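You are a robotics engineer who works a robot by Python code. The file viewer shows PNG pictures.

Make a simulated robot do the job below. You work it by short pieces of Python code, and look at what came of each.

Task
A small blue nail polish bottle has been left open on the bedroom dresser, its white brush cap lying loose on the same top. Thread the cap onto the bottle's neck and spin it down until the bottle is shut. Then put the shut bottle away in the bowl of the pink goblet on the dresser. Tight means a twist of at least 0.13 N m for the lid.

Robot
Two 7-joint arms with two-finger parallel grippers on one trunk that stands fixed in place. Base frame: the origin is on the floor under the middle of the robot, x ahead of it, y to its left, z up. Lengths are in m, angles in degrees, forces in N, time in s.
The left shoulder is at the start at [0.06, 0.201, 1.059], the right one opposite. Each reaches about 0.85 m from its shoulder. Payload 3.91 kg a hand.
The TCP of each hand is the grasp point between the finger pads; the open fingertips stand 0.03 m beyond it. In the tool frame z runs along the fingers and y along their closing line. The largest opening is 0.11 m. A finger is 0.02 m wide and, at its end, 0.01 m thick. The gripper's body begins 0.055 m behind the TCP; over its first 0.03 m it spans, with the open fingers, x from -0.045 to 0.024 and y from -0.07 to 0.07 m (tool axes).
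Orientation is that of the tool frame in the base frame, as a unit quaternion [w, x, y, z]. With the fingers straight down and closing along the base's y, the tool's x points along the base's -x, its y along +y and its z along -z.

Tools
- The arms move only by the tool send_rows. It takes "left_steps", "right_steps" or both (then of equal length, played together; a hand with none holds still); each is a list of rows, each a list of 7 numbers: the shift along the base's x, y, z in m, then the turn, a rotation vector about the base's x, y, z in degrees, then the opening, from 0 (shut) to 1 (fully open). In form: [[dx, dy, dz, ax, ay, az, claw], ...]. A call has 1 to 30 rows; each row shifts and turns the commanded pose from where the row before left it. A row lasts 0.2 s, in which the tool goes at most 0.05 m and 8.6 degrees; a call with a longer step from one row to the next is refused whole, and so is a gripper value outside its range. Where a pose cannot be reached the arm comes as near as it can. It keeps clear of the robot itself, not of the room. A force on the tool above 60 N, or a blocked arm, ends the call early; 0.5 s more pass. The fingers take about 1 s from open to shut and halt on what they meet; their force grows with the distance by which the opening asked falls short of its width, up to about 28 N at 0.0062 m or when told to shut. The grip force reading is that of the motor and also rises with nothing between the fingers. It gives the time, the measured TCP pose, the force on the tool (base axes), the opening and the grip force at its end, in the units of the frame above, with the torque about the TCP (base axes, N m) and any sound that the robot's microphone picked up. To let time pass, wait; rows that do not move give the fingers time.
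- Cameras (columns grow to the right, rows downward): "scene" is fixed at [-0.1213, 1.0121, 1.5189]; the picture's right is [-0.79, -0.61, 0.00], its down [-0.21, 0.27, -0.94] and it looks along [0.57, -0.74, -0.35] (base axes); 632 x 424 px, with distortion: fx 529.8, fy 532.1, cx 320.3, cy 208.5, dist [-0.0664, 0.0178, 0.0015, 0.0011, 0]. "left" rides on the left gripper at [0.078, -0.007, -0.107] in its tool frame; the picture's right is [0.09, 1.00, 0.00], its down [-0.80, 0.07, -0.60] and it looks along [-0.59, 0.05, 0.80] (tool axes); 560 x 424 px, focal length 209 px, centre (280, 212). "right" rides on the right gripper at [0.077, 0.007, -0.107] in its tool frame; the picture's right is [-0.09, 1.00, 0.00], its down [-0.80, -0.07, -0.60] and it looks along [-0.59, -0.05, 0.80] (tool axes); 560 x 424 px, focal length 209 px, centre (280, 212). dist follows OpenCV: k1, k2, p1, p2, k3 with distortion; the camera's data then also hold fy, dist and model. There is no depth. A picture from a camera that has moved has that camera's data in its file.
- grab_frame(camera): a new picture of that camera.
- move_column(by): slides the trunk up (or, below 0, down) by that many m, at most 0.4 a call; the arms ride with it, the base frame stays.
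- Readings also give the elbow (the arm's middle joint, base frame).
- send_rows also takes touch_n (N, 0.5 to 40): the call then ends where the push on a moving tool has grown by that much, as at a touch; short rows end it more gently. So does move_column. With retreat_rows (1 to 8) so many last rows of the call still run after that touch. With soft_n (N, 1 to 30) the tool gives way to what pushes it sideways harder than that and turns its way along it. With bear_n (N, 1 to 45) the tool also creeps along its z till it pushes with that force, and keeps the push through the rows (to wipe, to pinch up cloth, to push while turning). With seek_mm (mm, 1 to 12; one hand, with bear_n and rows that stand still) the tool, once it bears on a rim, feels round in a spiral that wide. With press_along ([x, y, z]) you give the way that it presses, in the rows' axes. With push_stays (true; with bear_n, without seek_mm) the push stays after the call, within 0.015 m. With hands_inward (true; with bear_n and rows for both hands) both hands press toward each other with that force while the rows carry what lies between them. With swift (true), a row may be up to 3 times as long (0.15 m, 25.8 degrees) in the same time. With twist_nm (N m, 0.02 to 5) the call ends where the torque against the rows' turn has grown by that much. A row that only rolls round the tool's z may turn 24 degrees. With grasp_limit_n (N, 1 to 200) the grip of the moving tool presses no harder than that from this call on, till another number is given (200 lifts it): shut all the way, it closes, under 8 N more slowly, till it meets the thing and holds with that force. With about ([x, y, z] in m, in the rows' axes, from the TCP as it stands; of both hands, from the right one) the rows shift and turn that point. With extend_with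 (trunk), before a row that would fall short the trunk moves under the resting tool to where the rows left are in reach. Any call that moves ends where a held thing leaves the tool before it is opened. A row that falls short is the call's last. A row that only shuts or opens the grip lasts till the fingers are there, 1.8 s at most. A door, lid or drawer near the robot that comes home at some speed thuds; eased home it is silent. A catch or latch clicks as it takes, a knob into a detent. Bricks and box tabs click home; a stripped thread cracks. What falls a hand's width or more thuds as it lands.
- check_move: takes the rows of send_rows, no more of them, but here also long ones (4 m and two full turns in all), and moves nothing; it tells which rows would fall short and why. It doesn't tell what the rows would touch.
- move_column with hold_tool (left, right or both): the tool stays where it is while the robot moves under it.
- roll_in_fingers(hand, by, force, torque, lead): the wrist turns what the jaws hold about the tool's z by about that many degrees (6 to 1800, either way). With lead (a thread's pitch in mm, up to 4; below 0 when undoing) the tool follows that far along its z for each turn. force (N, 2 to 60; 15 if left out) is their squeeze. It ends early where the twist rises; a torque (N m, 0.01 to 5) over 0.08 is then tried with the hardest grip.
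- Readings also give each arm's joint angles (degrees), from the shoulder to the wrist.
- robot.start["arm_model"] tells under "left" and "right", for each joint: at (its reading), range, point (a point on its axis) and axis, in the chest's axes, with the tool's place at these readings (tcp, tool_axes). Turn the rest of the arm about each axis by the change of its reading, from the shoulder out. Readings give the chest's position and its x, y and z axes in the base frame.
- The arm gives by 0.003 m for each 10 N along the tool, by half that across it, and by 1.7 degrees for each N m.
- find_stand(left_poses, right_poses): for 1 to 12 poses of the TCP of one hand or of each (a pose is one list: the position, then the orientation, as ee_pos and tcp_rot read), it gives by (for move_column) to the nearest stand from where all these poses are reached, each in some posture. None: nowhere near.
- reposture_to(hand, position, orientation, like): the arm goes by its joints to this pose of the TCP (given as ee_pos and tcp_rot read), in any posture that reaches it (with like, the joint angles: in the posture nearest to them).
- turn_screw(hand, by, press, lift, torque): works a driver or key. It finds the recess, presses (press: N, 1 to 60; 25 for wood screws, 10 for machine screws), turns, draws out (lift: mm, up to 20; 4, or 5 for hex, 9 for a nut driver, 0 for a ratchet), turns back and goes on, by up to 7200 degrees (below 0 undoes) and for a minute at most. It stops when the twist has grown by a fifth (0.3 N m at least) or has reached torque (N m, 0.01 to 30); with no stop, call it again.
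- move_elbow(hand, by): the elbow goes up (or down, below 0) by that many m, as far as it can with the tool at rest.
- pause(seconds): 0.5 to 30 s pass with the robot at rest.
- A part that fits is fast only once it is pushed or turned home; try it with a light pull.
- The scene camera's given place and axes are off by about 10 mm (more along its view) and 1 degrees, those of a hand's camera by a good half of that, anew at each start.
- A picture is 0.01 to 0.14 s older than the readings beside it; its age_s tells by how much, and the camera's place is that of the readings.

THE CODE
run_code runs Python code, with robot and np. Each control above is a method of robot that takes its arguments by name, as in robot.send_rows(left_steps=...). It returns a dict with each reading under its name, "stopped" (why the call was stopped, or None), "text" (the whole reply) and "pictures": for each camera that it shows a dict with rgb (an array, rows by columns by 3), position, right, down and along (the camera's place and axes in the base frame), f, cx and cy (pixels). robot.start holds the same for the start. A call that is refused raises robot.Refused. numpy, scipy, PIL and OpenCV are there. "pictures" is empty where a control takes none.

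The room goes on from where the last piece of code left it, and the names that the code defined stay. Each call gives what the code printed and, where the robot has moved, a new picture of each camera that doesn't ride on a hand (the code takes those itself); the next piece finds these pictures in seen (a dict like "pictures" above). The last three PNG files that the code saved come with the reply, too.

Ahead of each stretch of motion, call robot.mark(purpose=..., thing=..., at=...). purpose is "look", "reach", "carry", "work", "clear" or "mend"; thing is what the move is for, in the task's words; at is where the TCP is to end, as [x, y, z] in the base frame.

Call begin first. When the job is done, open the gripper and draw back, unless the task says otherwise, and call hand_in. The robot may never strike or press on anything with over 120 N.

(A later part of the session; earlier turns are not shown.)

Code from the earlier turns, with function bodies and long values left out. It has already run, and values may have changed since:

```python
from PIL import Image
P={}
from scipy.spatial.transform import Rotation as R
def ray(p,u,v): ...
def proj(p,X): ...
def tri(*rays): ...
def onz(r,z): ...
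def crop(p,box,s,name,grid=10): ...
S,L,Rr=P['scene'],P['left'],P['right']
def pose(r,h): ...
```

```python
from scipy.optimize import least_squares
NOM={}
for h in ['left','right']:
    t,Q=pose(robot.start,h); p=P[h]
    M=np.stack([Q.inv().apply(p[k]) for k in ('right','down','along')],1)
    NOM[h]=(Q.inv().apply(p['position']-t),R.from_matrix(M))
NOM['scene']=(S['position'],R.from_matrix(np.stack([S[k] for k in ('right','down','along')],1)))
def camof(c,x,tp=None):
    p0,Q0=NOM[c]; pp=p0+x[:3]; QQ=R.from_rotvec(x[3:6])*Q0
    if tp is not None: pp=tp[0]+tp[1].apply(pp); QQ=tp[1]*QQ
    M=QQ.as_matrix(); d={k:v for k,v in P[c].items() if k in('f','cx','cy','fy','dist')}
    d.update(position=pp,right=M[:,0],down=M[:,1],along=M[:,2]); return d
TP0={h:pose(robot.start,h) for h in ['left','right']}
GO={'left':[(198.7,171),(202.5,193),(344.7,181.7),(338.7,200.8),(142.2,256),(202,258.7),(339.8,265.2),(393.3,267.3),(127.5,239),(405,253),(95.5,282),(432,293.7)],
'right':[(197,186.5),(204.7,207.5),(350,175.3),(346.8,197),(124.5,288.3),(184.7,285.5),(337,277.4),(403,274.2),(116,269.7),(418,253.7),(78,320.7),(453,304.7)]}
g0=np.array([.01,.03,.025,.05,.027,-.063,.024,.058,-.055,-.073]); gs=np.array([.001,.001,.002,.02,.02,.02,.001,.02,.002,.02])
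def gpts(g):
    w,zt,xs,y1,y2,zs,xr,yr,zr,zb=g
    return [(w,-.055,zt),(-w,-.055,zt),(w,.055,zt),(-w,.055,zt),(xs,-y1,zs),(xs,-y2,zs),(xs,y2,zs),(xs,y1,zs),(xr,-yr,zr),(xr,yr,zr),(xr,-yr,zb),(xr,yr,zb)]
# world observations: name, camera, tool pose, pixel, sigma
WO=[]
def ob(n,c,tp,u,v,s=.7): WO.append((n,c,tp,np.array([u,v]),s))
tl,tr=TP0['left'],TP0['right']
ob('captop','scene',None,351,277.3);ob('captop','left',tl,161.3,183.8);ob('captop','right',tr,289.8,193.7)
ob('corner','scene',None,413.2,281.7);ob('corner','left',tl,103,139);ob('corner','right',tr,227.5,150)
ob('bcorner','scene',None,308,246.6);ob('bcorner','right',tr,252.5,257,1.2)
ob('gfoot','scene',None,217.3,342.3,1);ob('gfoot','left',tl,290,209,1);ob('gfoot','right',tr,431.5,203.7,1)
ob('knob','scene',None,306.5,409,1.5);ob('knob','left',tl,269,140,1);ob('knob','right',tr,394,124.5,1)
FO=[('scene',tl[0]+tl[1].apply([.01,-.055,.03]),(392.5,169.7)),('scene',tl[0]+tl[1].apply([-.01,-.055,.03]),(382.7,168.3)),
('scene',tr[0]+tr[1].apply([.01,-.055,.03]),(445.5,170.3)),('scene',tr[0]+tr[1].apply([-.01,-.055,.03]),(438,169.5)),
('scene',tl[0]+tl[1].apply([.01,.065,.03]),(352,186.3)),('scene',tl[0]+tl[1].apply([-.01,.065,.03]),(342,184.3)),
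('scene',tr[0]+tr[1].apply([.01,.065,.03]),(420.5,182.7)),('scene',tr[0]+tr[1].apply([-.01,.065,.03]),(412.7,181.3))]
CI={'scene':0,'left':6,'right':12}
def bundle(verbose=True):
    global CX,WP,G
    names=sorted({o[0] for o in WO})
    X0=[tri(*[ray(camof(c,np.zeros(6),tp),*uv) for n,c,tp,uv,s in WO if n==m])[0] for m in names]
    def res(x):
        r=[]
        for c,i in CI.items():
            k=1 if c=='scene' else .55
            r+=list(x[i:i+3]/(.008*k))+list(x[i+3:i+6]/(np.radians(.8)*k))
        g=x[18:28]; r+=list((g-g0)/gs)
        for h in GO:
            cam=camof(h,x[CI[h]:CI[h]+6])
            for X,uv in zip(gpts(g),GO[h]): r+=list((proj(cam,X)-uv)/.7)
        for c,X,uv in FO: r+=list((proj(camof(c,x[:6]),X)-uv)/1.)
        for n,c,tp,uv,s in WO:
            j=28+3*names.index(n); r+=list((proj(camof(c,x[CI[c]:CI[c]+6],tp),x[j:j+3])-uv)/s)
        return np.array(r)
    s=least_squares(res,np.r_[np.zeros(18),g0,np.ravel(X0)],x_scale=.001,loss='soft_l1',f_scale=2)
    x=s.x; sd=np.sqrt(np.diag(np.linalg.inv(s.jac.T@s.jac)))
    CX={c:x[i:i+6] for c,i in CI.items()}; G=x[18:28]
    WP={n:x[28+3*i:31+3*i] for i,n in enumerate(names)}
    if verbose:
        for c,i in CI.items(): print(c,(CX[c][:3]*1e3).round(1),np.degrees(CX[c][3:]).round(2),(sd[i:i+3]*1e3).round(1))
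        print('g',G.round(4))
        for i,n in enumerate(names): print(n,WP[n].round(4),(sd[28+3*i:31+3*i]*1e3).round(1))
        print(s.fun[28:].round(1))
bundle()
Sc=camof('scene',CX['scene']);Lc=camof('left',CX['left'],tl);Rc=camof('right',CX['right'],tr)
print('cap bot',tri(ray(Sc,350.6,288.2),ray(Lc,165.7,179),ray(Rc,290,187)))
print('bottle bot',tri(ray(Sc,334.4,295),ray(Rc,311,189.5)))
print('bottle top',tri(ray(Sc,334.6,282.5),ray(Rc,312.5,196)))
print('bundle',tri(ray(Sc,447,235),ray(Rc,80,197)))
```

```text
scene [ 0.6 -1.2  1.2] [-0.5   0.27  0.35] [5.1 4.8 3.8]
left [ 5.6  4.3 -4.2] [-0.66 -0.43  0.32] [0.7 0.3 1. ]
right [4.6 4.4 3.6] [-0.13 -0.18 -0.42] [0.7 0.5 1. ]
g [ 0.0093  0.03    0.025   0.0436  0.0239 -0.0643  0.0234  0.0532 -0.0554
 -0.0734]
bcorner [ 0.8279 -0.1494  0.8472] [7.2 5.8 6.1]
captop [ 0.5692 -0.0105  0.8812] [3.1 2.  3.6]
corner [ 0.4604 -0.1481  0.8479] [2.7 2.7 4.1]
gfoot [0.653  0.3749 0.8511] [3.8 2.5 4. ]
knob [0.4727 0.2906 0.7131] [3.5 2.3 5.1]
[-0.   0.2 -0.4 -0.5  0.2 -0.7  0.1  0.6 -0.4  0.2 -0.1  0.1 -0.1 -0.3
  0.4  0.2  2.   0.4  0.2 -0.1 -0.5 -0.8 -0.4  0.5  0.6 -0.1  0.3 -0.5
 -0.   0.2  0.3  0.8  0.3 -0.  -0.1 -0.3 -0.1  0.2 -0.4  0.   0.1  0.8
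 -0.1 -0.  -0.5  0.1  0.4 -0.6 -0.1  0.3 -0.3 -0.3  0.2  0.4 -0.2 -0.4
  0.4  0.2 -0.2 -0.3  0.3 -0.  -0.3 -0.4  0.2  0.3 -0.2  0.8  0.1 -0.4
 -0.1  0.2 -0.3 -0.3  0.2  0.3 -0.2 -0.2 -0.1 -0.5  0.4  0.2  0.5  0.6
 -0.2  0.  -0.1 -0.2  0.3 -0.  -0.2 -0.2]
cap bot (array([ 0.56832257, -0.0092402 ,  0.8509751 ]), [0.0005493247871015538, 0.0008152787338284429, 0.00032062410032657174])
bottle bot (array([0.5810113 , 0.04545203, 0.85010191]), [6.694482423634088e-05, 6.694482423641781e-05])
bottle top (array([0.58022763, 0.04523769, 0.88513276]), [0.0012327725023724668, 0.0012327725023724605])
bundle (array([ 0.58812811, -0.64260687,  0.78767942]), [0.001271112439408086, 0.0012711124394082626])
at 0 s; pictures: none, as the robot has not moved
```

```python
def Qdown(alpha):  # tool x at azimuth alpha, z down
    a=np.radians(alpha); x=np.array([np.cos(a),np.sin(a),0]); z=np.array([0,0,-1.])
    return R.from_matrix(np.stack([x,np.cross(z,x),z],1))
def Qside(psi,th): # fingers toward azimuth psi, pitched down th, camera on top
    a,t=np.radians([psi,th]); hz=np.array([np.cos(a),np.sin(a),0]); up=np.array([0,0,1.])
    z=hz*np.cos(t)-up*np.sin(t); x=hz*np.sin(t)+up*np.cos(t)
    return R.from_matrix(np.stack([x,np.cross(z,x),z],1))
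def wxyz(Q): q=Q.as_quat(); return [q[3],q[0],q[1],q[2]]
def row(a,b,o): return list(map(float,np.r_[b[0]-a[0],np.degrees((b[1]*a[1].inv()).as_rotvec()),o]))
T=.849; B=np.array([.581,.045]); C=np.array([.569,-.010])
def rpose(psi,th,e=.02,h=.02):
    Q=Qside(psi,th); return np.r_[B,T+h]-Q.apply([0,0,e]),Q
for psi in (60,90):
    rp=rpose(psi,24)
    lp=(np.r_[B,T+.078],Qdown(180)); lh=(np.r_[B,T+.2],Qdown(180))
    rm=(rp[0]+np.array([0,-.08,.1]),rp[1])
    Ls=[row(tl,(lh[0]+[0,.1,.1],lh[1]),.3),row((lh[0]+[0,.1,.1],lh[1]),lh,.3),row(lh,lp,.15)]+[[0,0,0,0,0,-30,.15]]*6
    Rs=[row(tr,rm,.5),row(rm,rp,.3)]+[[0,0,0,0,0,0,.3]]*7
    print(psi,np.linalg.norm(Rs[0][3:6]),robot.check_move(left_steps=Ls,right_steps=Rs))
```

```text
60 130.2887118099608 {'stopped': None, 'text': 'every row is in reach', 'every row is in reach': '', 'pictures': {}}
90 107.11622018014711 {'stopped': None, 'text': 'every row is in reach', 'every row is in reach': '', 'pictures': {}}
at 0 s; pictures: scene
```

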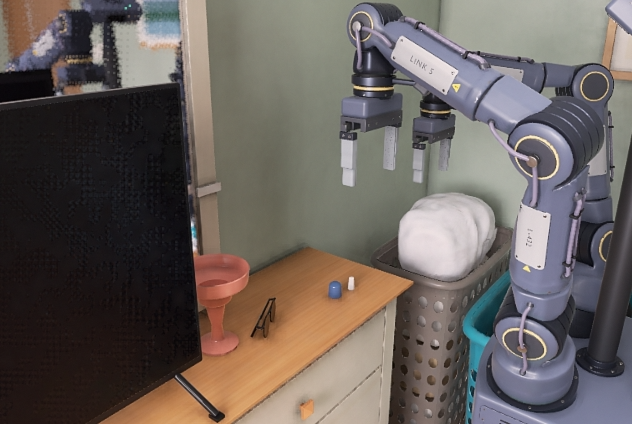

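```python
def test(psi,th,dz,turns):
    rp=rpose(psi,th)
    lp=(np.r_[B,T+dz],Qdown(180)); lh=(np.r_[B,T+.2],Qdown(180))
    rm=(rp[0]+np.array([0,-.08,.1]),rp[1])
    Ls=[row(tl,(lh[0]+[0,.1,.1],lh[1]),.3),row((lh[0]+[0,.1,.1],lh[1]),lh,.3),row(lh,lp,.15)]+[[0,0,0,0,0,t,.15] for t in turns]
    Rs=[row(tr,rm,.5),row(rm,rp,.3)]+[[0,0,0,0,0,0,.3]]*(len(Ls)-2)
    print(psi,th,dz,robot.check_move(left_steps=Ls,right_steps=Rs)['text'])
test(90,24,.0,[10])
test(90,24,.05,[15]*9)
test(90,24,.078,[15]*12)
test(90,24,.078,[-20]*14)
test(75,24,.078,[15]*12)
# goblet rim fit
def fitcircle(obs,x0):
    def res(x):
        r=[]
        for cam,uv in obs:
            X=onz(ray(cam,*uv),x[2]); r.append(np.hypot(*(X[:2]-x[:2]))-x[3])
        return np.array(r)*1e3
    s=least_squares(res,x0); return s.x.round(4),s.fun.round(1)
def px(box,s,pts): return [(box[0]+x/s-.5,box[1]+y/s-.5) for x,y in pts]
rimS=px((180,240),8,[(200,118),(320,108),(450,128),(540,180),(556,225),(520,285),(440,333),(300,368),(180,377)])
rimR=px((400,175),8,[(342,690),(400,583),(520,505),(680,440),(850,410),(970,438),(1007,510),(960,625),(820,730),(650,793),(500,808),(390,785)])
rimL=px((230,180),9,[(327,590),(365,520),(450,462),(580,435),(700,455),(800,520),(830,600)])
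print(fitcircle([(Sc,u) for u in rimS]+[(Rc,u) for u in rimR]+[(Lc,u) for u in rimL],[.65,.375,1.0,.07]))
wS=px((180,240),8,[(160,360),(220,325),(300,314),(380,335)])
wR=px((400,175),8,[(412,595),(470,606),(560,590),(650,535),(688,470)])
wL=px((230,180),9,[(460,510),(475,565),(560,600),(650,575),(682,520),(660,470)])
print(fitcircle([(Sc,u) for u in wS]+[(Rc,u) for u in wR]+[(Lc,u) for u in wL],[.65,.375,.97,.03]))
print('TV corner',tri(ray(Sc,201.5,359),ray(Rc,519,185),ray(Lc,338,200)))
print(robot.find_stand(left_poses=[[.653,.375,1.0]+wxyz(Qdown(90)),[.653,.375,1.12]+wxyz(Qdown(90)),[.581,.045,.92]+wxyz(Qdown(180))])['text'])
```

```text
90 24 0.0 every row is in reach
90 24 0.05 every row is in reach
90 24 0.078 every row is in reach
90 24 0.078 left hand would fall short: row 15, 16, 17 (row 15: joint 7 at its end (1 is at the shoulder); short by 0.0 m and 16.0 degrees; another posture of the arm reaches the last pose; with extend_with the robot looks for a place from which the rows are in reach)
75 24 0.078 every row is in reach
(array([0.6543, 0.3755, 1.0295, 0.0756]), array([-1.5, -0.2, -0.6,  0.1,  0.7,  0.9,  1.2,  0.5,  1.9, -0.9,  1.4,
       -2. , -3.1, -1.6, -1.2, -1.8,  1.5,  3. ,  1.4, -1.2, -1. ,  1. ,
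        2. ,  2.1,  1.3, -0.3, -1.1, -2.5]))
(array([0.653 , 0.3748, 0.9877, 0.0352]), array([-2.2, -0.4,  0.1, -1.4,  3.3,  2.4,  2.8,  1.3,  0.1,  0.6, -1.4,
       -3.3, -1.9, -0.5,  0.6]))
TV corner (array([0.56172842, 0.49469404, 0.91874693]), [0.002961178407372348, 0.003967352548292341, 0.0027688827134623975])
by: None
at 0 s; pictures: scene
```

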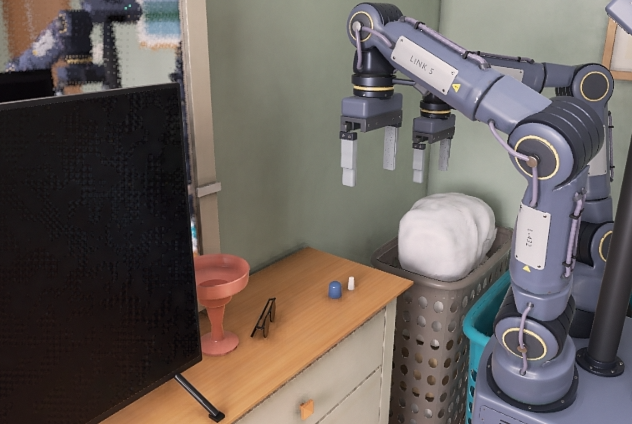

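```python
GB=np.array([.6535,.375])
az=np.arctan2(GB[1]-.2,GB[0]-.06)
def lean(d,Q): return R.from_rotvec(np.radians(d)*np.array([np.sin(az),-np.cos(az),0]))*Q
for d in (0,5,10,15):
  for zb in (.96,1.0,1.045):
    Q=lean(d,Qdown(160)); p=np.r_[GB,zb]-Q.apply([0,0,.078])
    print(d,zb,p.round(3),robot.find_stand(left_poses=[list(p)+wxyz(Q)])['text'])
print(robot.find_stand(left_poses=[[.569,-.01,.888]+wxyz(Qdown(180)),[.569,-.01,.98]+wxyz(Qdown(180))],right_poses=[list(rpose(90,24)[0])+wxyz(Qside(90,24))])['text'])
```

```text
0 0.96 [0.654 0.375 1.038] by: None
0 1.0 [0.654 0.375 1.078] by: None
0 1.045 [0.654 0.375 1.123] by: None
5 0.96 [0.647 0.373 1.038] by: None
5 1.0 [0.647 0.373 1.078] by: None
5 1.045 [0.647 0.373 1.123] by: None
10 0.96 [0.641 0.371 1.037] by: 0.0
10 1.0 [0.641 0.371 1.077] by: 0.0
10 1.045 [0.641 0.371 1.122] by: None
15 0.96 [0.634 0.369 1.035] by: 0.0
15 1.0 [0.634 0.369 1.075] by: 0.0
15 1.045 [0.634 0.369 1.12 ] by: 0.0
by: 0.0
at 0 s; pictures: scene
```

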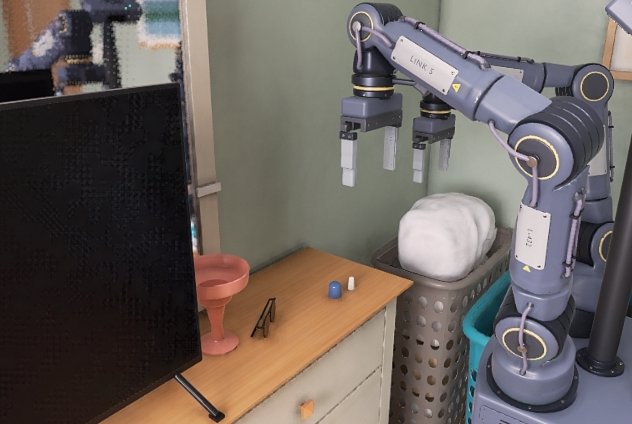

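```python
last=robot.start
def rows_to(a,b,o0,o1,n=None,vmax=.042,wmax=7.5,ease=True):
    d=b[0]-a[0]; w=np.degrees((b[1]*a[1].inv()).as_rotvec())
    def prof(n):
        if not ease or n<4: return np.ones(n)/n
        k=np.minimum(1,np.minimum(np.arange(n)+.7,n-np.arange(n)-.4)/2.6); return k/k.sum()
    if n is None:
        n=1
        while prof(n).max()*np.linalg.norm(d)>vmax or prof(n).max()*np.linalg.norm(w)>wmax: n+=1
    k=prof(n); c=np.cumsum(k)
    return [list(map(float,np.r_[d*k[i],w*k[i],o0+(o1-o0)*min(1,c[i]*1.3)])) for i in range(n)]
def show(r):
    global last; last=r
    print(r['text'])
def look(c):
    r=robot.grab_frame(camera=c); p=r['pictures'][c]
    tp=None if c=='scene' else pose(last,c)
    d=camof(c,CX[c],tp); d['rgb']=p['rgb']; d['tp']=tp; d['c']=c; return d
lh=(np.r_[C,.947],Qdown(180)); rh=(np.array([.581,-.105,.91]),Qside(90,23))
Rs=rows_to(tr,rh,1,.55); n=len(Rs)
Ls=rows_to(tl,lh,1,.33,n=n)
print(n,robot.check_move(left_steps=Ls,right_steps=Rs)['text'])
robot.mark(purpose='reach',thing='white brush cap',at=list(lh[0]))
show(robot.send_rows(left_steps=Ls,right_steps=Rs))
L1,R1=look('left'),look('right')
Image.fromarray(L1['rgb']).resize((1120,848),Image.LANCZOS).save('a.png')
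Image.fromarray(R1['rgb']).resize((1120,848),Image.LANCZOS).save('b.png')
```

```text
17 every row is in reach
clock: 4.7
left_ee_pos: [0.5723, -0.0093, 0.9475]
left_tcp_rot: [-0.001, -0.002, 1.0, 0.0]
left_contact_force: [-0.3, 0.3, -0.5]
left_moment: [0.0, 0.01, -0.02]
left_opening: 0.0362
left_grip_force: 0.2
left_joint angles: [-16.3, 60.0, 16.3, 61.4, -33.8, 72.5, 40.1]
left_elbow: [0.3401, 0.1831, 1.2456]
right_ee_pos: [0.5808, -0.1035, 0.9099]
right_tcp_rot: [-0.388, 0.591, 0.59, 0.389]
right_contact_force: [0.4, 0.4, -0.6]
right_moment: [0.02, -0.05, 0.0]
right_opening: 0.0604
right_grip_force: 0.1
right_joint angles: [2.2, 60.8, -17.4, 71.1, 62.8, 78.0, 46.4]
right_elbow: [0.3559, -0.2673, 1.2112]
left joints allow a turn about the tool's z of: [220.0, -170.0]
right joints allow a turn about the tool's z of: [130.0, -280.0]
trunk travel left (down, up): [-0.503, 0.087]
chest position: [0.0029, -0.0003, 1.0588]
chest axes: [[1.0, 0.0, -0.0028], [0.0, 1.0, 0.0005], [0.0028, -0.0005, 1.0]]
at 5 s; pictures: scene, a.png, b.png
```

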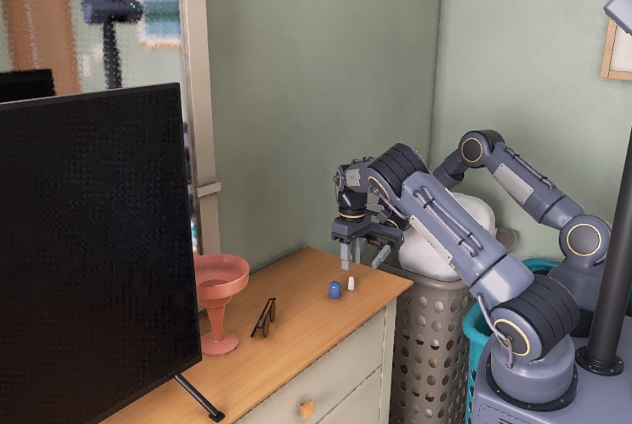

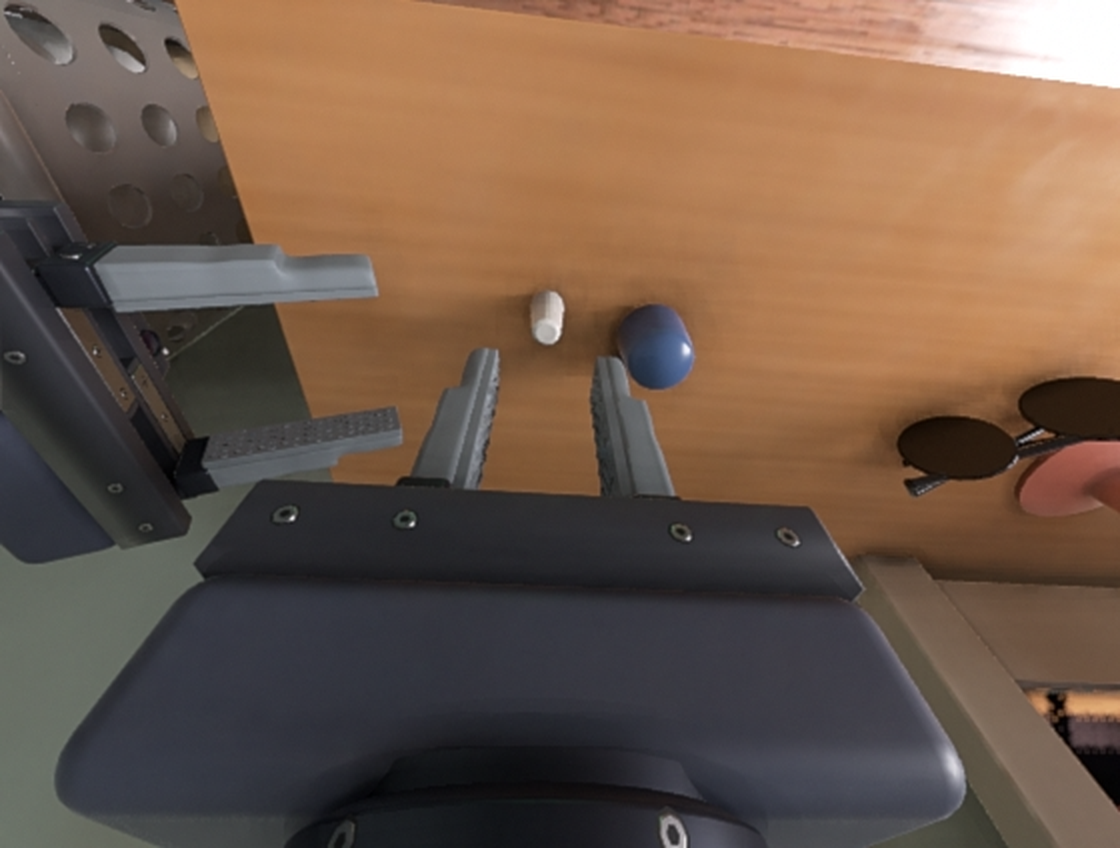

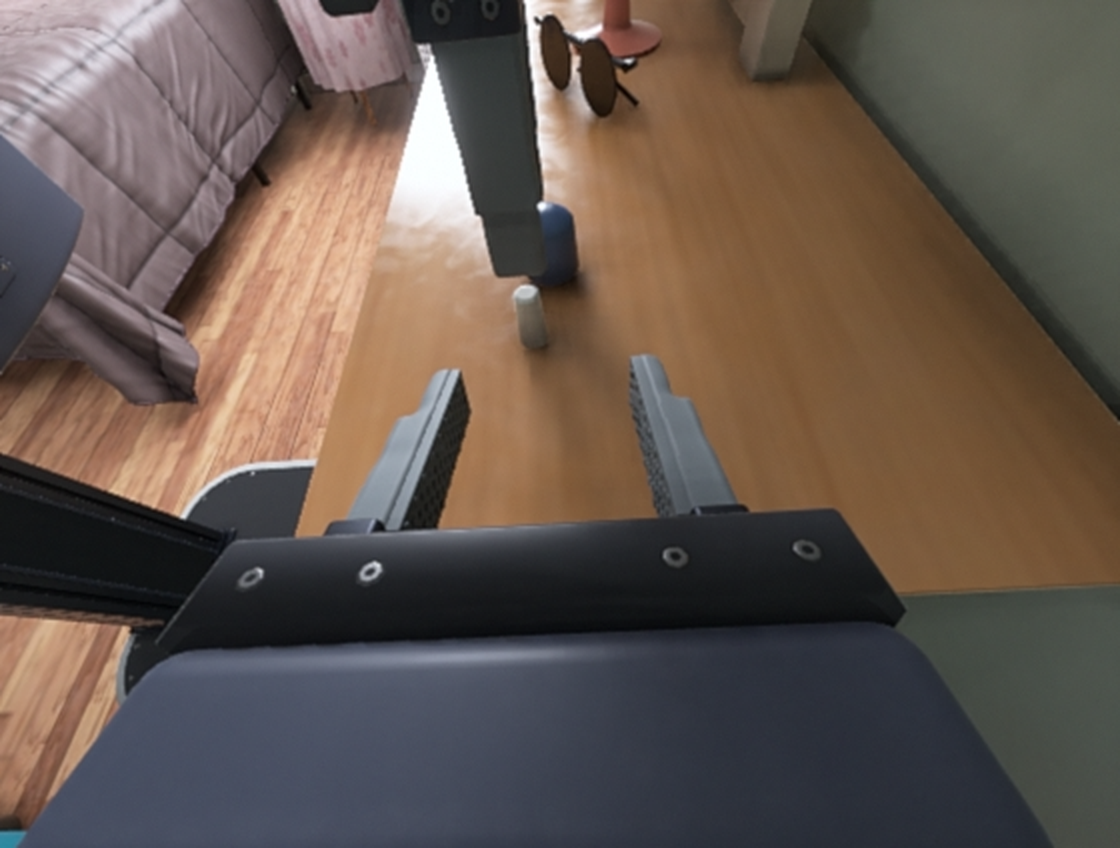

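```python
crop(L1,(255,135,355,205),12,'a.png',5)
crop(R1,(235,90,305,185),11,'b.png',5)
crop(L1,(0,90,220,290),5,'c.png',10)
```

```text
at 5 s; pictures: a.png, b.png, c.png
```

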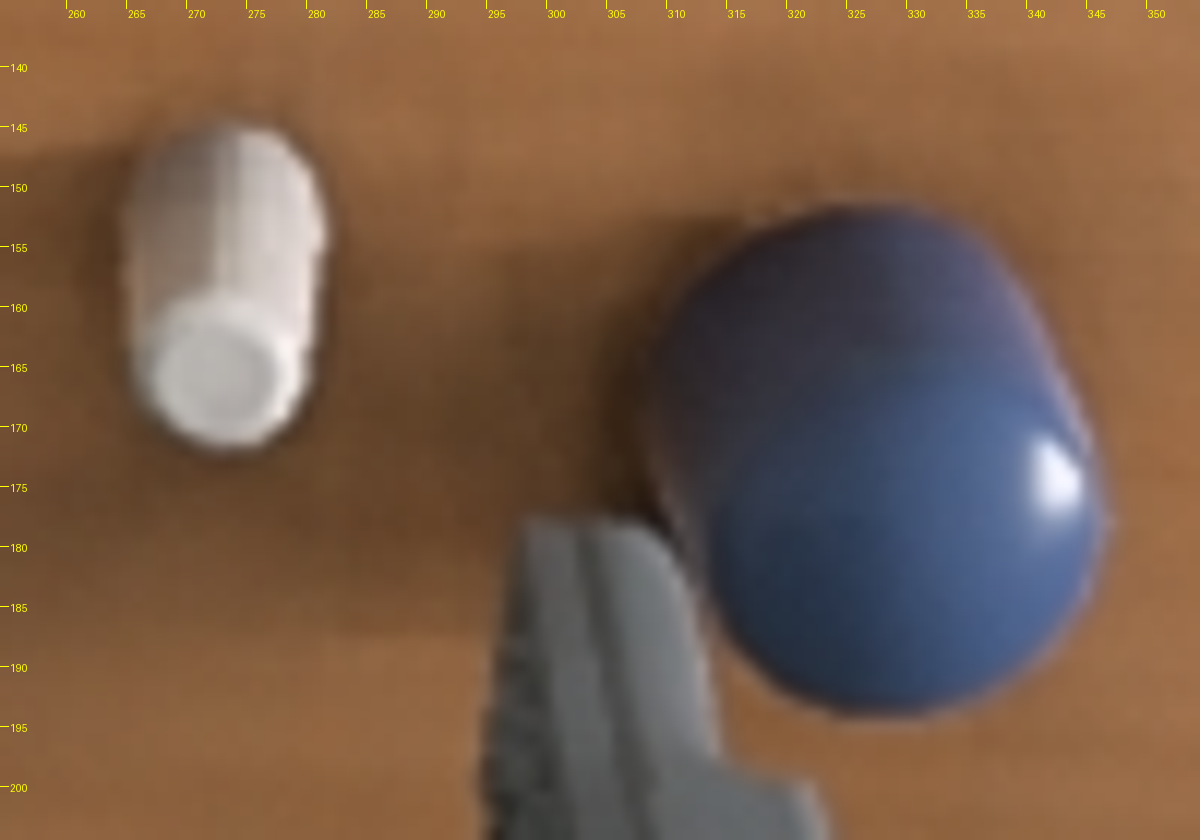

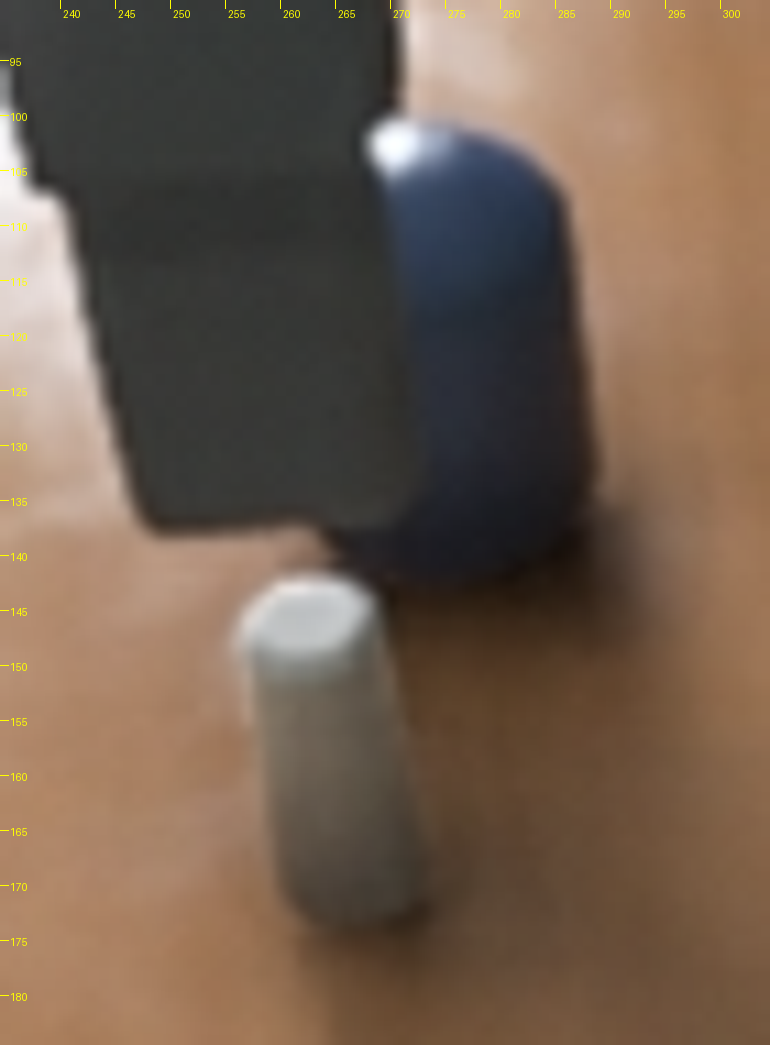

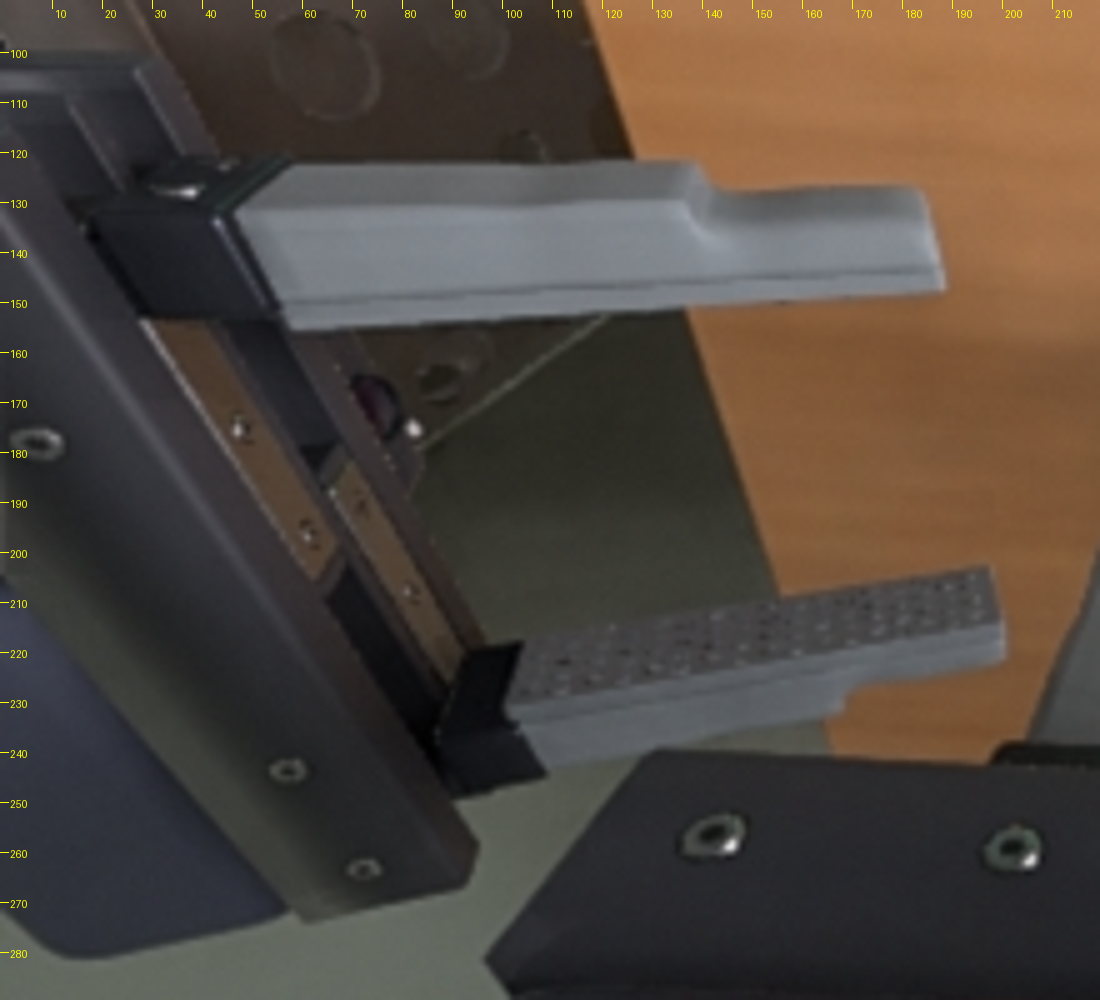

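```python
l1,r1=L1['tp'],R1['tp']
ob('captop','left',l1,273.1,165.8,.4); ob('captop','right',r1,262.3,145.8,.4)
XO=[]  # cross observations: camera, its pose, world point, pixel
def W(tp,p): return tp[0]+tp[1].apply(p)
w=G[0]
for p,uv in [((w,.0302,.03),(200.3,213.5)),((-w,.0302,.03),(197.5,202.7)),((w,-.0302,.03),(188.5,147.3)),((G[2],-G[4],G[5]),(7,178)),((G[2],G[4],G[5]),(57,243.3)),((G[2],G[3],G[5]),(72.3,263))]:
    XO.append(('left',l1,W(r1,p),np.array(uv))); print(proj(L1,W(r1,p)).round(1),uv)
XO.append(('right',r1,W(l1,(0,-.0275,.0295)),np.array((259.3,137.7)))); print(proj(R1,XO[-1][2]),XO[-1][3])
print('captop',tri(ray(L1,273.1,165.8),ray(R1,262.3,145.8)))
print('capbot',tri(ray(L1,273.2,152.6),ray(R1,266.7,169.5)))
def bundle(verbose=True):
    global CX,WP,G
    names=sorted({o[0] for o in WO})
    X0=[tri(*[ray(camof(c,np.zeros(6),tp),*uv) for n,c,tp,uv,s in WO if n==m])[0] for m in names]
    def res(x):
        r=[]
        for c,i in CI.items():
            k=1 if c=='scene' else .55
            r+=list(x[i:i+3]/(.008*k))+list(x[i+3:i+6]/(np.radians(.8)*k))
        g=x[18:28]; r+=list((g-g0)/gs)
        for h in GO:
            cam=camof(h,x[CI[h]:CI[h]+6])
            for X,uv in zip(gpts(g),GO[h]): r+=list((proj(cam,X)-uv)/.7)
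        for c,X,uv in FO: r+=list((proj(camof(c,x[:6]),X)-uv)/1.)
        for c,tp,X,uv in XO: r+=list((proj(camof(c,x[CI[c]:CI[c]+6],tp),X)-uv)/1.5)
        for n,c,tp,uv,s in WO:
            j=28+3*names.index(n); r+=list((proj(camof(c,x[CI[c]:CI[c]+6],tp),x[j:j+3])-uv)/s)
        return np.array(r)
    s=least_squares(res,np.r_[np.zeros(18),g0,np.ravel(X0)],x_scale=.001,loss='soft_l1',f_scale=2)
    x=s.x; sd=np.sqrt(np.diag(np.linalg.inv(s.jac.T@s.jac)))
    CX={c:x[i:i+6] for c,i in CI.items()}; G=x[18:28]
    WP={n:x[28+3*i:31+3*i] for i,n in enumerate(names)}
    if verbose:
        for c,i in CI.items(): print(c,(CX[c][:3]*1e3).round(1),np.degrees(CX[c][3:]).round(2),(sd[i:i+3]*1e3).round(1))
        print('g',G.round(4))
        for i,n in enumerate(names): print(n,WP[n].round(4),(sd[28+3*i:31+3*i]*1e3).round(1))
        print(s.fun[92:].round(1))
bundle()
def recal(d):
    d.update(camof(d['c'],CX[d['c']],d['tp'])); return d
recal(L1);recal(R1)
print('captop',tri(ray(L1,273.1,165.8),ray(R1,262.3,145.8)))
print('capbot',tri(ray(L1,273.2,152.6),ray(R1,266.7,169.5)))
```

```text
[201.  213.1] (200.3, 213.5)
[198.4 202.1] (197.5, 202.7)
[189.8 148.3] (188.5, 147.3)
[  6.3 181.8] (7, 178)
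[ 55.5 244.6] (57, 243.3)
[ 70.5 263.7] (72.3, 263)
[258.85684789 135.28623855] [259.3 137.7]
captop (array([ 0.56993477, -0.00959354,  0.88313416]), [0.00025726498712325195, 0.0002572649871233109])
capbot (array([ 0.57021076, -0.01009176,  0.84983553]), [0.0005396785261216439, 0.0005396785261214204])
scene [ 0.5 -1.5 -0.2] [-0.51  0.13  0.33] [4.2 4.5 2.8]
left [ 6.   4.2 -4.5] [-0.65 -0.5   0.25] [0.5 0.2 0.6]
right [5.  4.3 3.3] [-0.17 -0.27 -0.46] [0.5 0.4 0.6]
g [ 0.0093  0.0298  0.0251  0.0438  0.024  -0.0645  0.0234  0.0535 -0.0555
 -0.0736]
bcorner [ 0.8277 -0.1485  0.8492] [6.1 5.5 5.1]
captop [ 0.57   -0.0096  0.883 ] [0.4 0.4 0.6]
corner [ 0.461  -0.1477  0.8488] [2.  2.4 3.4]
gfoot [0.6531 0.3752 0.8526] [3.1 2.2 3.3]
knob [0.4731 0.2909 0.7143] [2.6 2.2 4.4]
[ 0.5 -0.4  0.7 -0.6  1.   0.6  0.2  2.3 -0.6  0.6 -0.9  0.1 -0.3 -1.6
 -0.1 -0.  -0.1  1.1  0.4  0.2 -0.1  0.2 -0.3 -0.5  0.2  0.5 -0.1 -0.2
 -0.1 -0.4  0.5  0.3  0.5  0.7 -0.1  0.1 -0.  -0.2  0.3 -0.  -0.2 -0.1
 -0.3 -0.8  0.5 -0.3]
captop (array([ 0.57003064, -0.00959911,  0.88304494]), [0.00025364311959799, 0.0002536431195978088])
capbot (array([ 0.57034201, -0.01010748,  0.84964282]), [0.000550690735878059, 0.0005506907358781475])
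at 5 s; pictures: none, as the robot has not moved
```

```python
from scipy.spatial import ConvexHull
def projN(p,X):
    d=X-p['position']; c=np.stack([d@p['right'],d@p['down'],d@p['along']],1)
    if 'dist' in p: return np.array([proj(p,x) for x in X])
    return np.stack([p['cx']+p['f']*c[:,0]/c[:,2],p['cy']+p['f']*c[:,1]/c[:,2]],1)
def lathe(c,prof,n=48):
    a=np.linspace(0,2*np.pi,n,endpoint=False)
    return np.concatenate([np.stack([c[0]+r*np.cos(a),c[1]+r*np.sin(a),np.full(n,c[2]+z)],1) for r,z in prof])
def sdist(cam,X,pts):
    H=ConvexHull(projN(cam,X)); return (np.array(pts)@H.equations[:,:2].T+H.equations[:,2]).max(1)
def bprof(r0,r1,h1,hd): return [(r0,0),(r1,h1)]+[(r1*(1-k*k)**.5*1.0 if 0 else r1*k,h1+hd*(1-k*k)) for k in (.85,.7,.5,.25,.01)]
bL=px((255,135),12,[(650,400),(660,330),(700,265),(780,215),(870,203),(950,220),(1010,275),(1060,365),(1100,460),(1108,520),(1085,600),(1020,675),(940,712),(870,717),(790,695),(730,635),(665,480)])
bR=px((235,90),11,[(420,120),(480,130),(535,160),(567,205),(580,320),(597,470),(580,520),(520,565),(440,585),(370,578)])
bR0=px((275,170),18,[(545,350),(590,290),(670,257),(740,275),(790,370),(803,440),(785,520),(690,572),(610,555),(560,480)])
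Rc=camof('right',CX['right'],tr)
def res(x):
    X=lathe([x[0],x[1],.8495],bprof(*x[2:]))
    return np.r_[sdist(L1,X,bL),sdist(R1,X,bR),.5*sdist(Rc,X,bR0)]
s=least_squares(res,[.581,.045,.017,.016,.028,.008],x_scale=.001,diff_step=1e-4); print(s.x.round(4),s.fun.round(1)); BF=s.x
cL=px((255,135),12,[(124,230),(140,170),(190,130),(240,123),(300,155),(326,230),(316,330),(305,400),(270,440),(225,450),(170,432),(135,380)])
cR=px((235,90),11,[(235,635),(260,592),(310,574),(360,583),(381,615),(405,750),(430,890),(405,920),(350,930),(295,912),(275,860),(255,740)])
def res(x):
    X=lathe([x[0],x[1],.8495],[(x[2],0),(x[3],x[4])])
    return np.r_[sdist(L1,X,cL),sdist(R1,X,cR)]
s=least_squares(res,[.57,-.01,.008,.006,.032],x_scale=.001,diff_step=1e-4); print(s.x.round(4),s.fun.round(1)); CF=s.x
```

```text
[0.5808 0.0461 0.0165 0.0158 0.0324 0.0075] [ 0.3  0.3  0.3 -0.2 -0.6 -0.1  0.4  0.5 -0.1 -0.2 -0.   0.4  0.4  0.2
  0.2 -0.   0.8  0.1 -0.2 -0.7 -0.8 -0.4  0.3 -0.3 -0.8 -0.6 -0.2 -0.
 -0.3 -0.1  0.   0.3  0.1  0.2  0.2  0.2  0.3]
[ 0.5702 -0.0096  0.0079  0.0067  0.0325] [ 1.   0.3 -0.4 -0.3 -0.1  0.6  0.3  0.1  0.2  0.1 -0.   0.   0.1 -0.
 -0.1 -0.1 -0.5 -0.7 -0.   0.1 -0.4 -0.2 -0.  -0.1]
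at 5 s; pictures: none, as the robot has not moved
```

```python
T=.8495; B=BF[:2].copy(); C=np.array([.5701,-.0096])
tg=(np.r_[C,T+.042],Qdown(180))
robot.mark(purpose='reach',thing='white brush cap',at=list(tg[0]))
show(robot.send_rows(left_steps=rows_to(pose(last,'left'),tg,.33,.27,n=5)))
L2,R2=look('left'),look('right')
crop(L2,(220,140,380,260),6,'a.png',10)
crop(R2,(215,70,325,200),7,'b.png',10)
```

```text
clock: 6.1
left_ee_pos: [0.5683, -0.0102, 0.8904]
left_tcp_rot: [0.004, 0.003, 1.0, -0.001]
left_contact_force: [0.2, 0.2, -1.5]
left_moment: [0.01, -0.02, 0.02]
left_opening: 0.0301
left_grip_force: 0.1
left_joint angles: [-15.4, 63.4, 14.4, 65.5, -35.3, 64.7, 41.4]
left_elbow: [0.3493, 0.1766, 1.231]
right_ee_pos: [0.5809, -0.1036, 0.9101]
right_tcp_rot: [-0.388, 0.591, 0.59, 0.389]
right_contact_force: [0.3, 0.2, 0.2]
right_moment: [-0.01, 0.0, -0.03]
right_opening: 0.0604
right_grip_force: 0.1
right_joint angles: [2.2, 60.8, -17.4, 71.1, 62.8, 78.0, 46.5]
right_elbow: [0.3559, -0.2673, 1.2112]
left joints allow a turn about the tool's z of: [220.0, -170.0]
trunk travel left (down, up): [-0.503, 0.087]
chest position: [0.003, -0.0004, 1.0587]
chest axes: [[1.0, 0.0, -0.0029], [0.0, 1.0, 0.0006], [0.0029, -0.0006, 1.0]]
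at 6 s; pictures: scene, a.png, b.png
```

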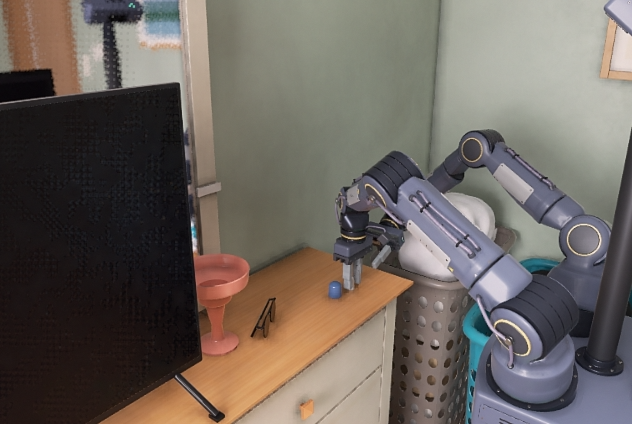

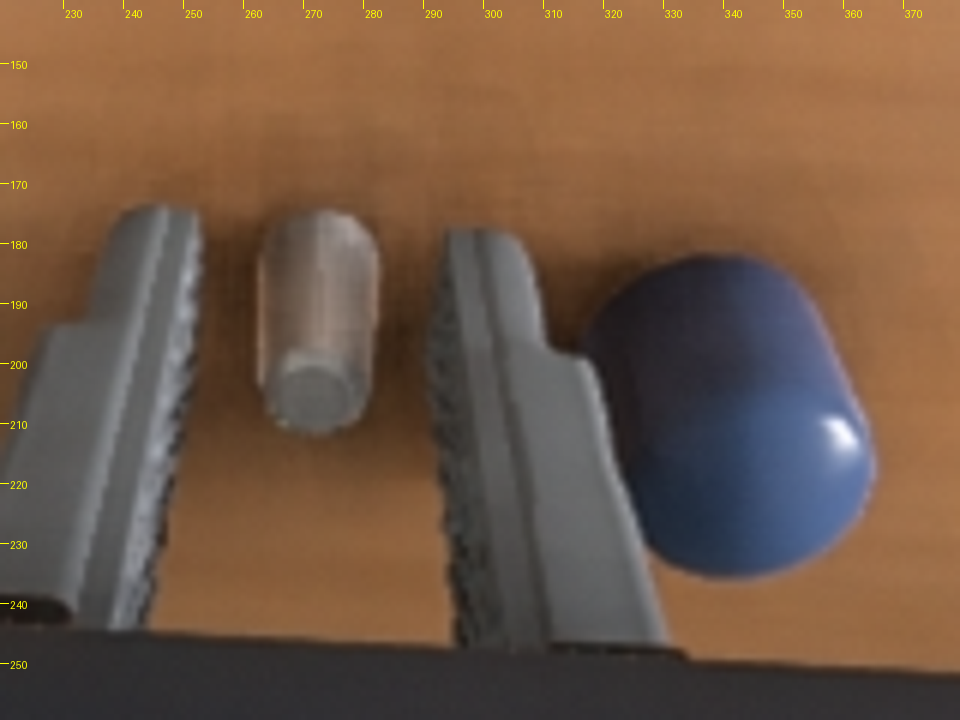

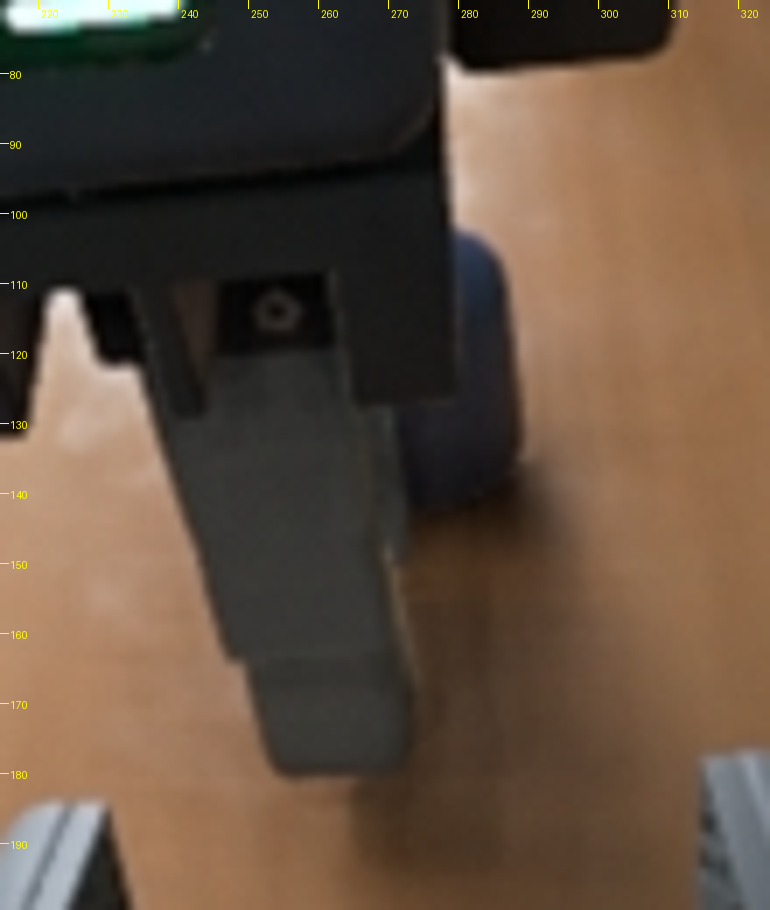

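```python
l2=L2['tp']
print(proj(L2,np.r_[C,T+.033]),proj(L2,np.r_[C,T]))
print('captop',onz(ray(L2,272,205.3),.883))
cL2=px((220,140),6,[(258,275),(275,228),(320,210),(362,225),(380,265),(376,350),(368,405),(345,430),(315,436),(280,425),(260,380)])
def res(x): return sdist(L2,lathe([x[0],x[1],T],[(.0079,0),(.0067,.0325)]),cL2)
s=least_squares(res,[.57,-.01],x_scale=.001,diff_step=1e-4); print(s.x,s.fun.round(1))
for z in (0,.012,.033): print(l2[1].inv().apply(np.r_[s.x,T+z]-l2[0]).round(4))
print(proj(R2,W(l2,(0,-.0245,.0295))),'seen 263.3,180')
```

```text
[272.68696904 205.05513804] [273.45540753 181.79959141]
captop [ 0.56998623 -0.01007765  0.883     ]
[ 0.57059481 -0.01001559] [ 0.7 -0.4 -0.8 -0.4  0.4  0.3 -0.4 -0.4 -0.5 -0.5 -0.2]
[-0.002   0.0003  0.0409]
[-0.0021  0.0003  0.0289]
[-0.0022  0.0002  0.0079]
[263.81700132 180.62554231] seen 263.3,180
at 6 s; pictures: none, as the robot has not moved
```

```python
tg=(np.array([.5702,-.0099,.8912]),Qdown(180))
r0=row(pose(last,'left'),tg,.23); print(np.round(r0,4))
robot.mark(purpose='reach',thing='white brush cap',at=list(tg[0]))
show(robot.send_rows(left_steps=[r0,[0,0,0,0,0,0,.19],[0,0,0,0,0,0,0]],grasp_limit_n=20))
L3,R3=look('left'),look('right')
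crop(L3,(235,155,315,235),12,'a.png',5)
crop(R3,(215,100,325,200),8,'b.png',10)
```

```text
[1.900e-03 3.000e-04 8.000e-04 1.146e-01 4.584e-01 3.438e-01 2.300e-01]
clock: 8.5
left_ee_pos: [0.5699, -0.0094, 0.8928]
left_tcp_rot: [-0.005, 0.001, 1.0, 0.002]
left_contact_force: [0.6, 0.2, -0.4]
left_mean force: [0.18, 0.1, 0.11]
left_moment: [0.0, -0.03, 0.01]
left_opening: 0.0141
left_grip_force: 16.1
left_joint angles: [-15.3, 63.9, 14.5, 64.0, -34.7, 66.3, 40.8]
left_elbow: [0.3532, 0.1766, 1.2254]
right_ee_pos: [0.5809, -0.1036, 0.9101]
right_tcp_rot: [-0.388, 0.591, 0.59, 0.389]
right_contact_force: [-0.2, 1.0, -0.3]
right_mean force: [0.22, -0.04, -0.05]
right_moment: [0.02, -0.01, 0.0]
right_opening: 0.0604
right_grip_force: 0.1
right_joint angles: [2.2, 60.8, -17.4, 71.1, 62.8, 78.0, 46.5]
right_elbow: [0.3559, -0.2673, 1.2112]
left joints allow a turn about the tool's z of: [220.0, -170.0]
trunk travel left (down, up): [-0.503, 0.087]
chest position: [0.003, -0.0004, 1.0587]
chest axes: [[1.0, 0.0, -0.0029], [0.0, 1.0, 0.0006], [0.0029, -0.0006, 1.0]]
at 9 s; pictures: scene, a.png, b.png
```

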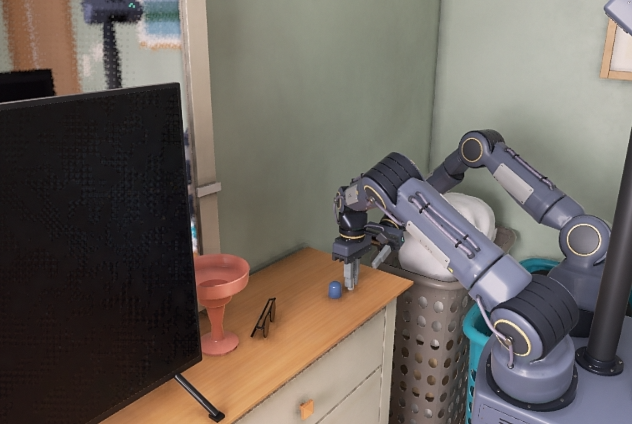

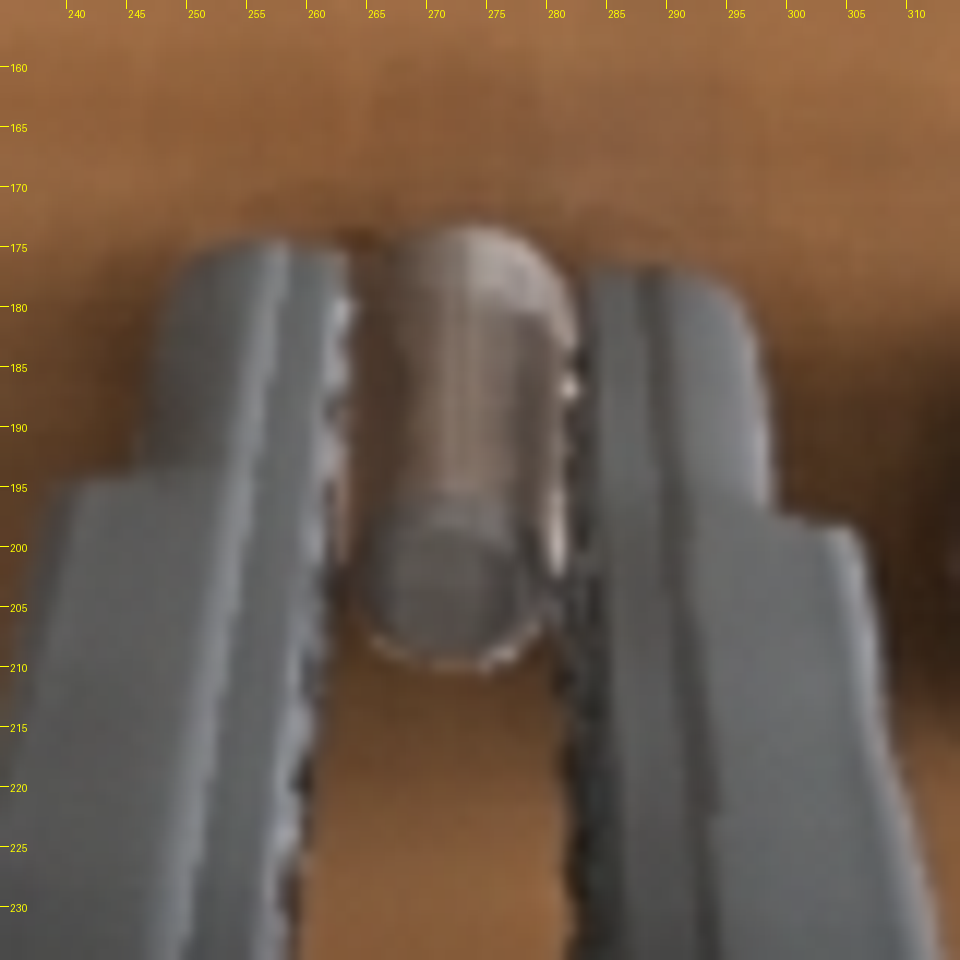

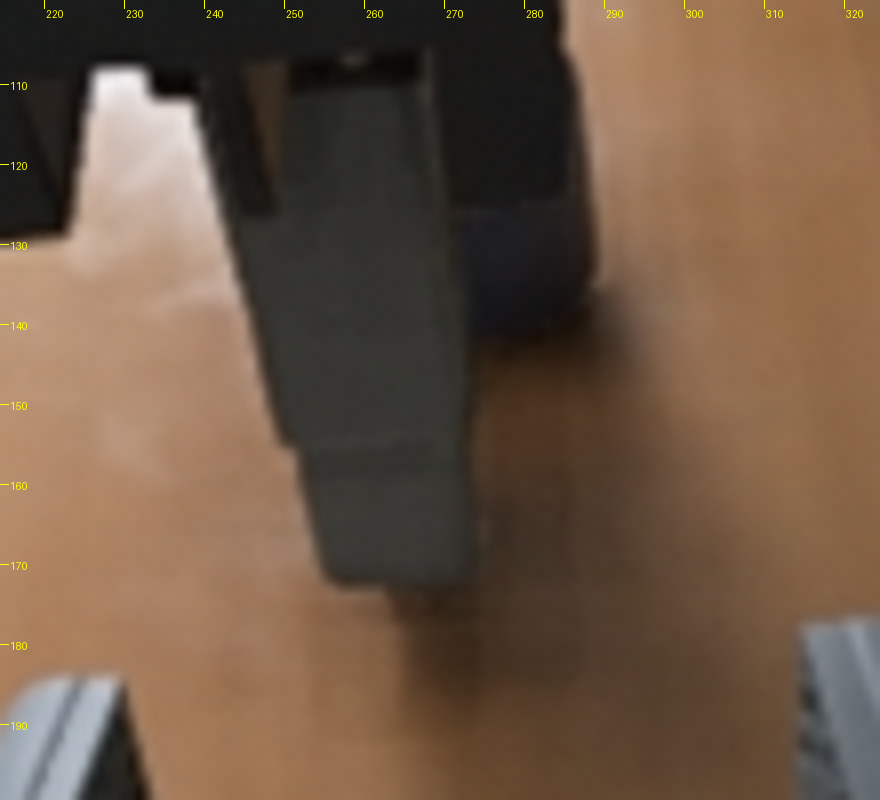

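```python
Sc=camof('scene',CX['scene']); Lc=camof('left',CX['left'],tl)
print(proj(Sc,Lc['position']), proj(Sc,Lc['position']+[0.01,0,0]),proj(Sc,Lc['position']+[0,0,0.01]))
crop(S,(385,65,445,110),14,'a.png',5)
crop(seen['scene'],(320,170,420,305),8,'b.png',10)
Image.fromarray(R3['rgb']).resize((1120,848),Image.LANCZOS).save('c.png')
l3=L3['tp']
print(l3[1].inv().apply(onz(ray(L3,272,203),.883)-l3[0]))
print(camof('right',CX['right'])['position'],camof('left',CX['left'])['position'])
```

```text
[421.85714585  92.55048142] [415.80195922  91.91519084] [422.31595976  85.64268494]
[-1.31636130e-03  8.22414680e-05  9.78772732e-03]
[ 0.08118099  0.01068007 -0.10395205] [ 0.08288946 -0.00264104 -0.112246  ]
at 9 s; pictures: a.png, b.png, c.png
```

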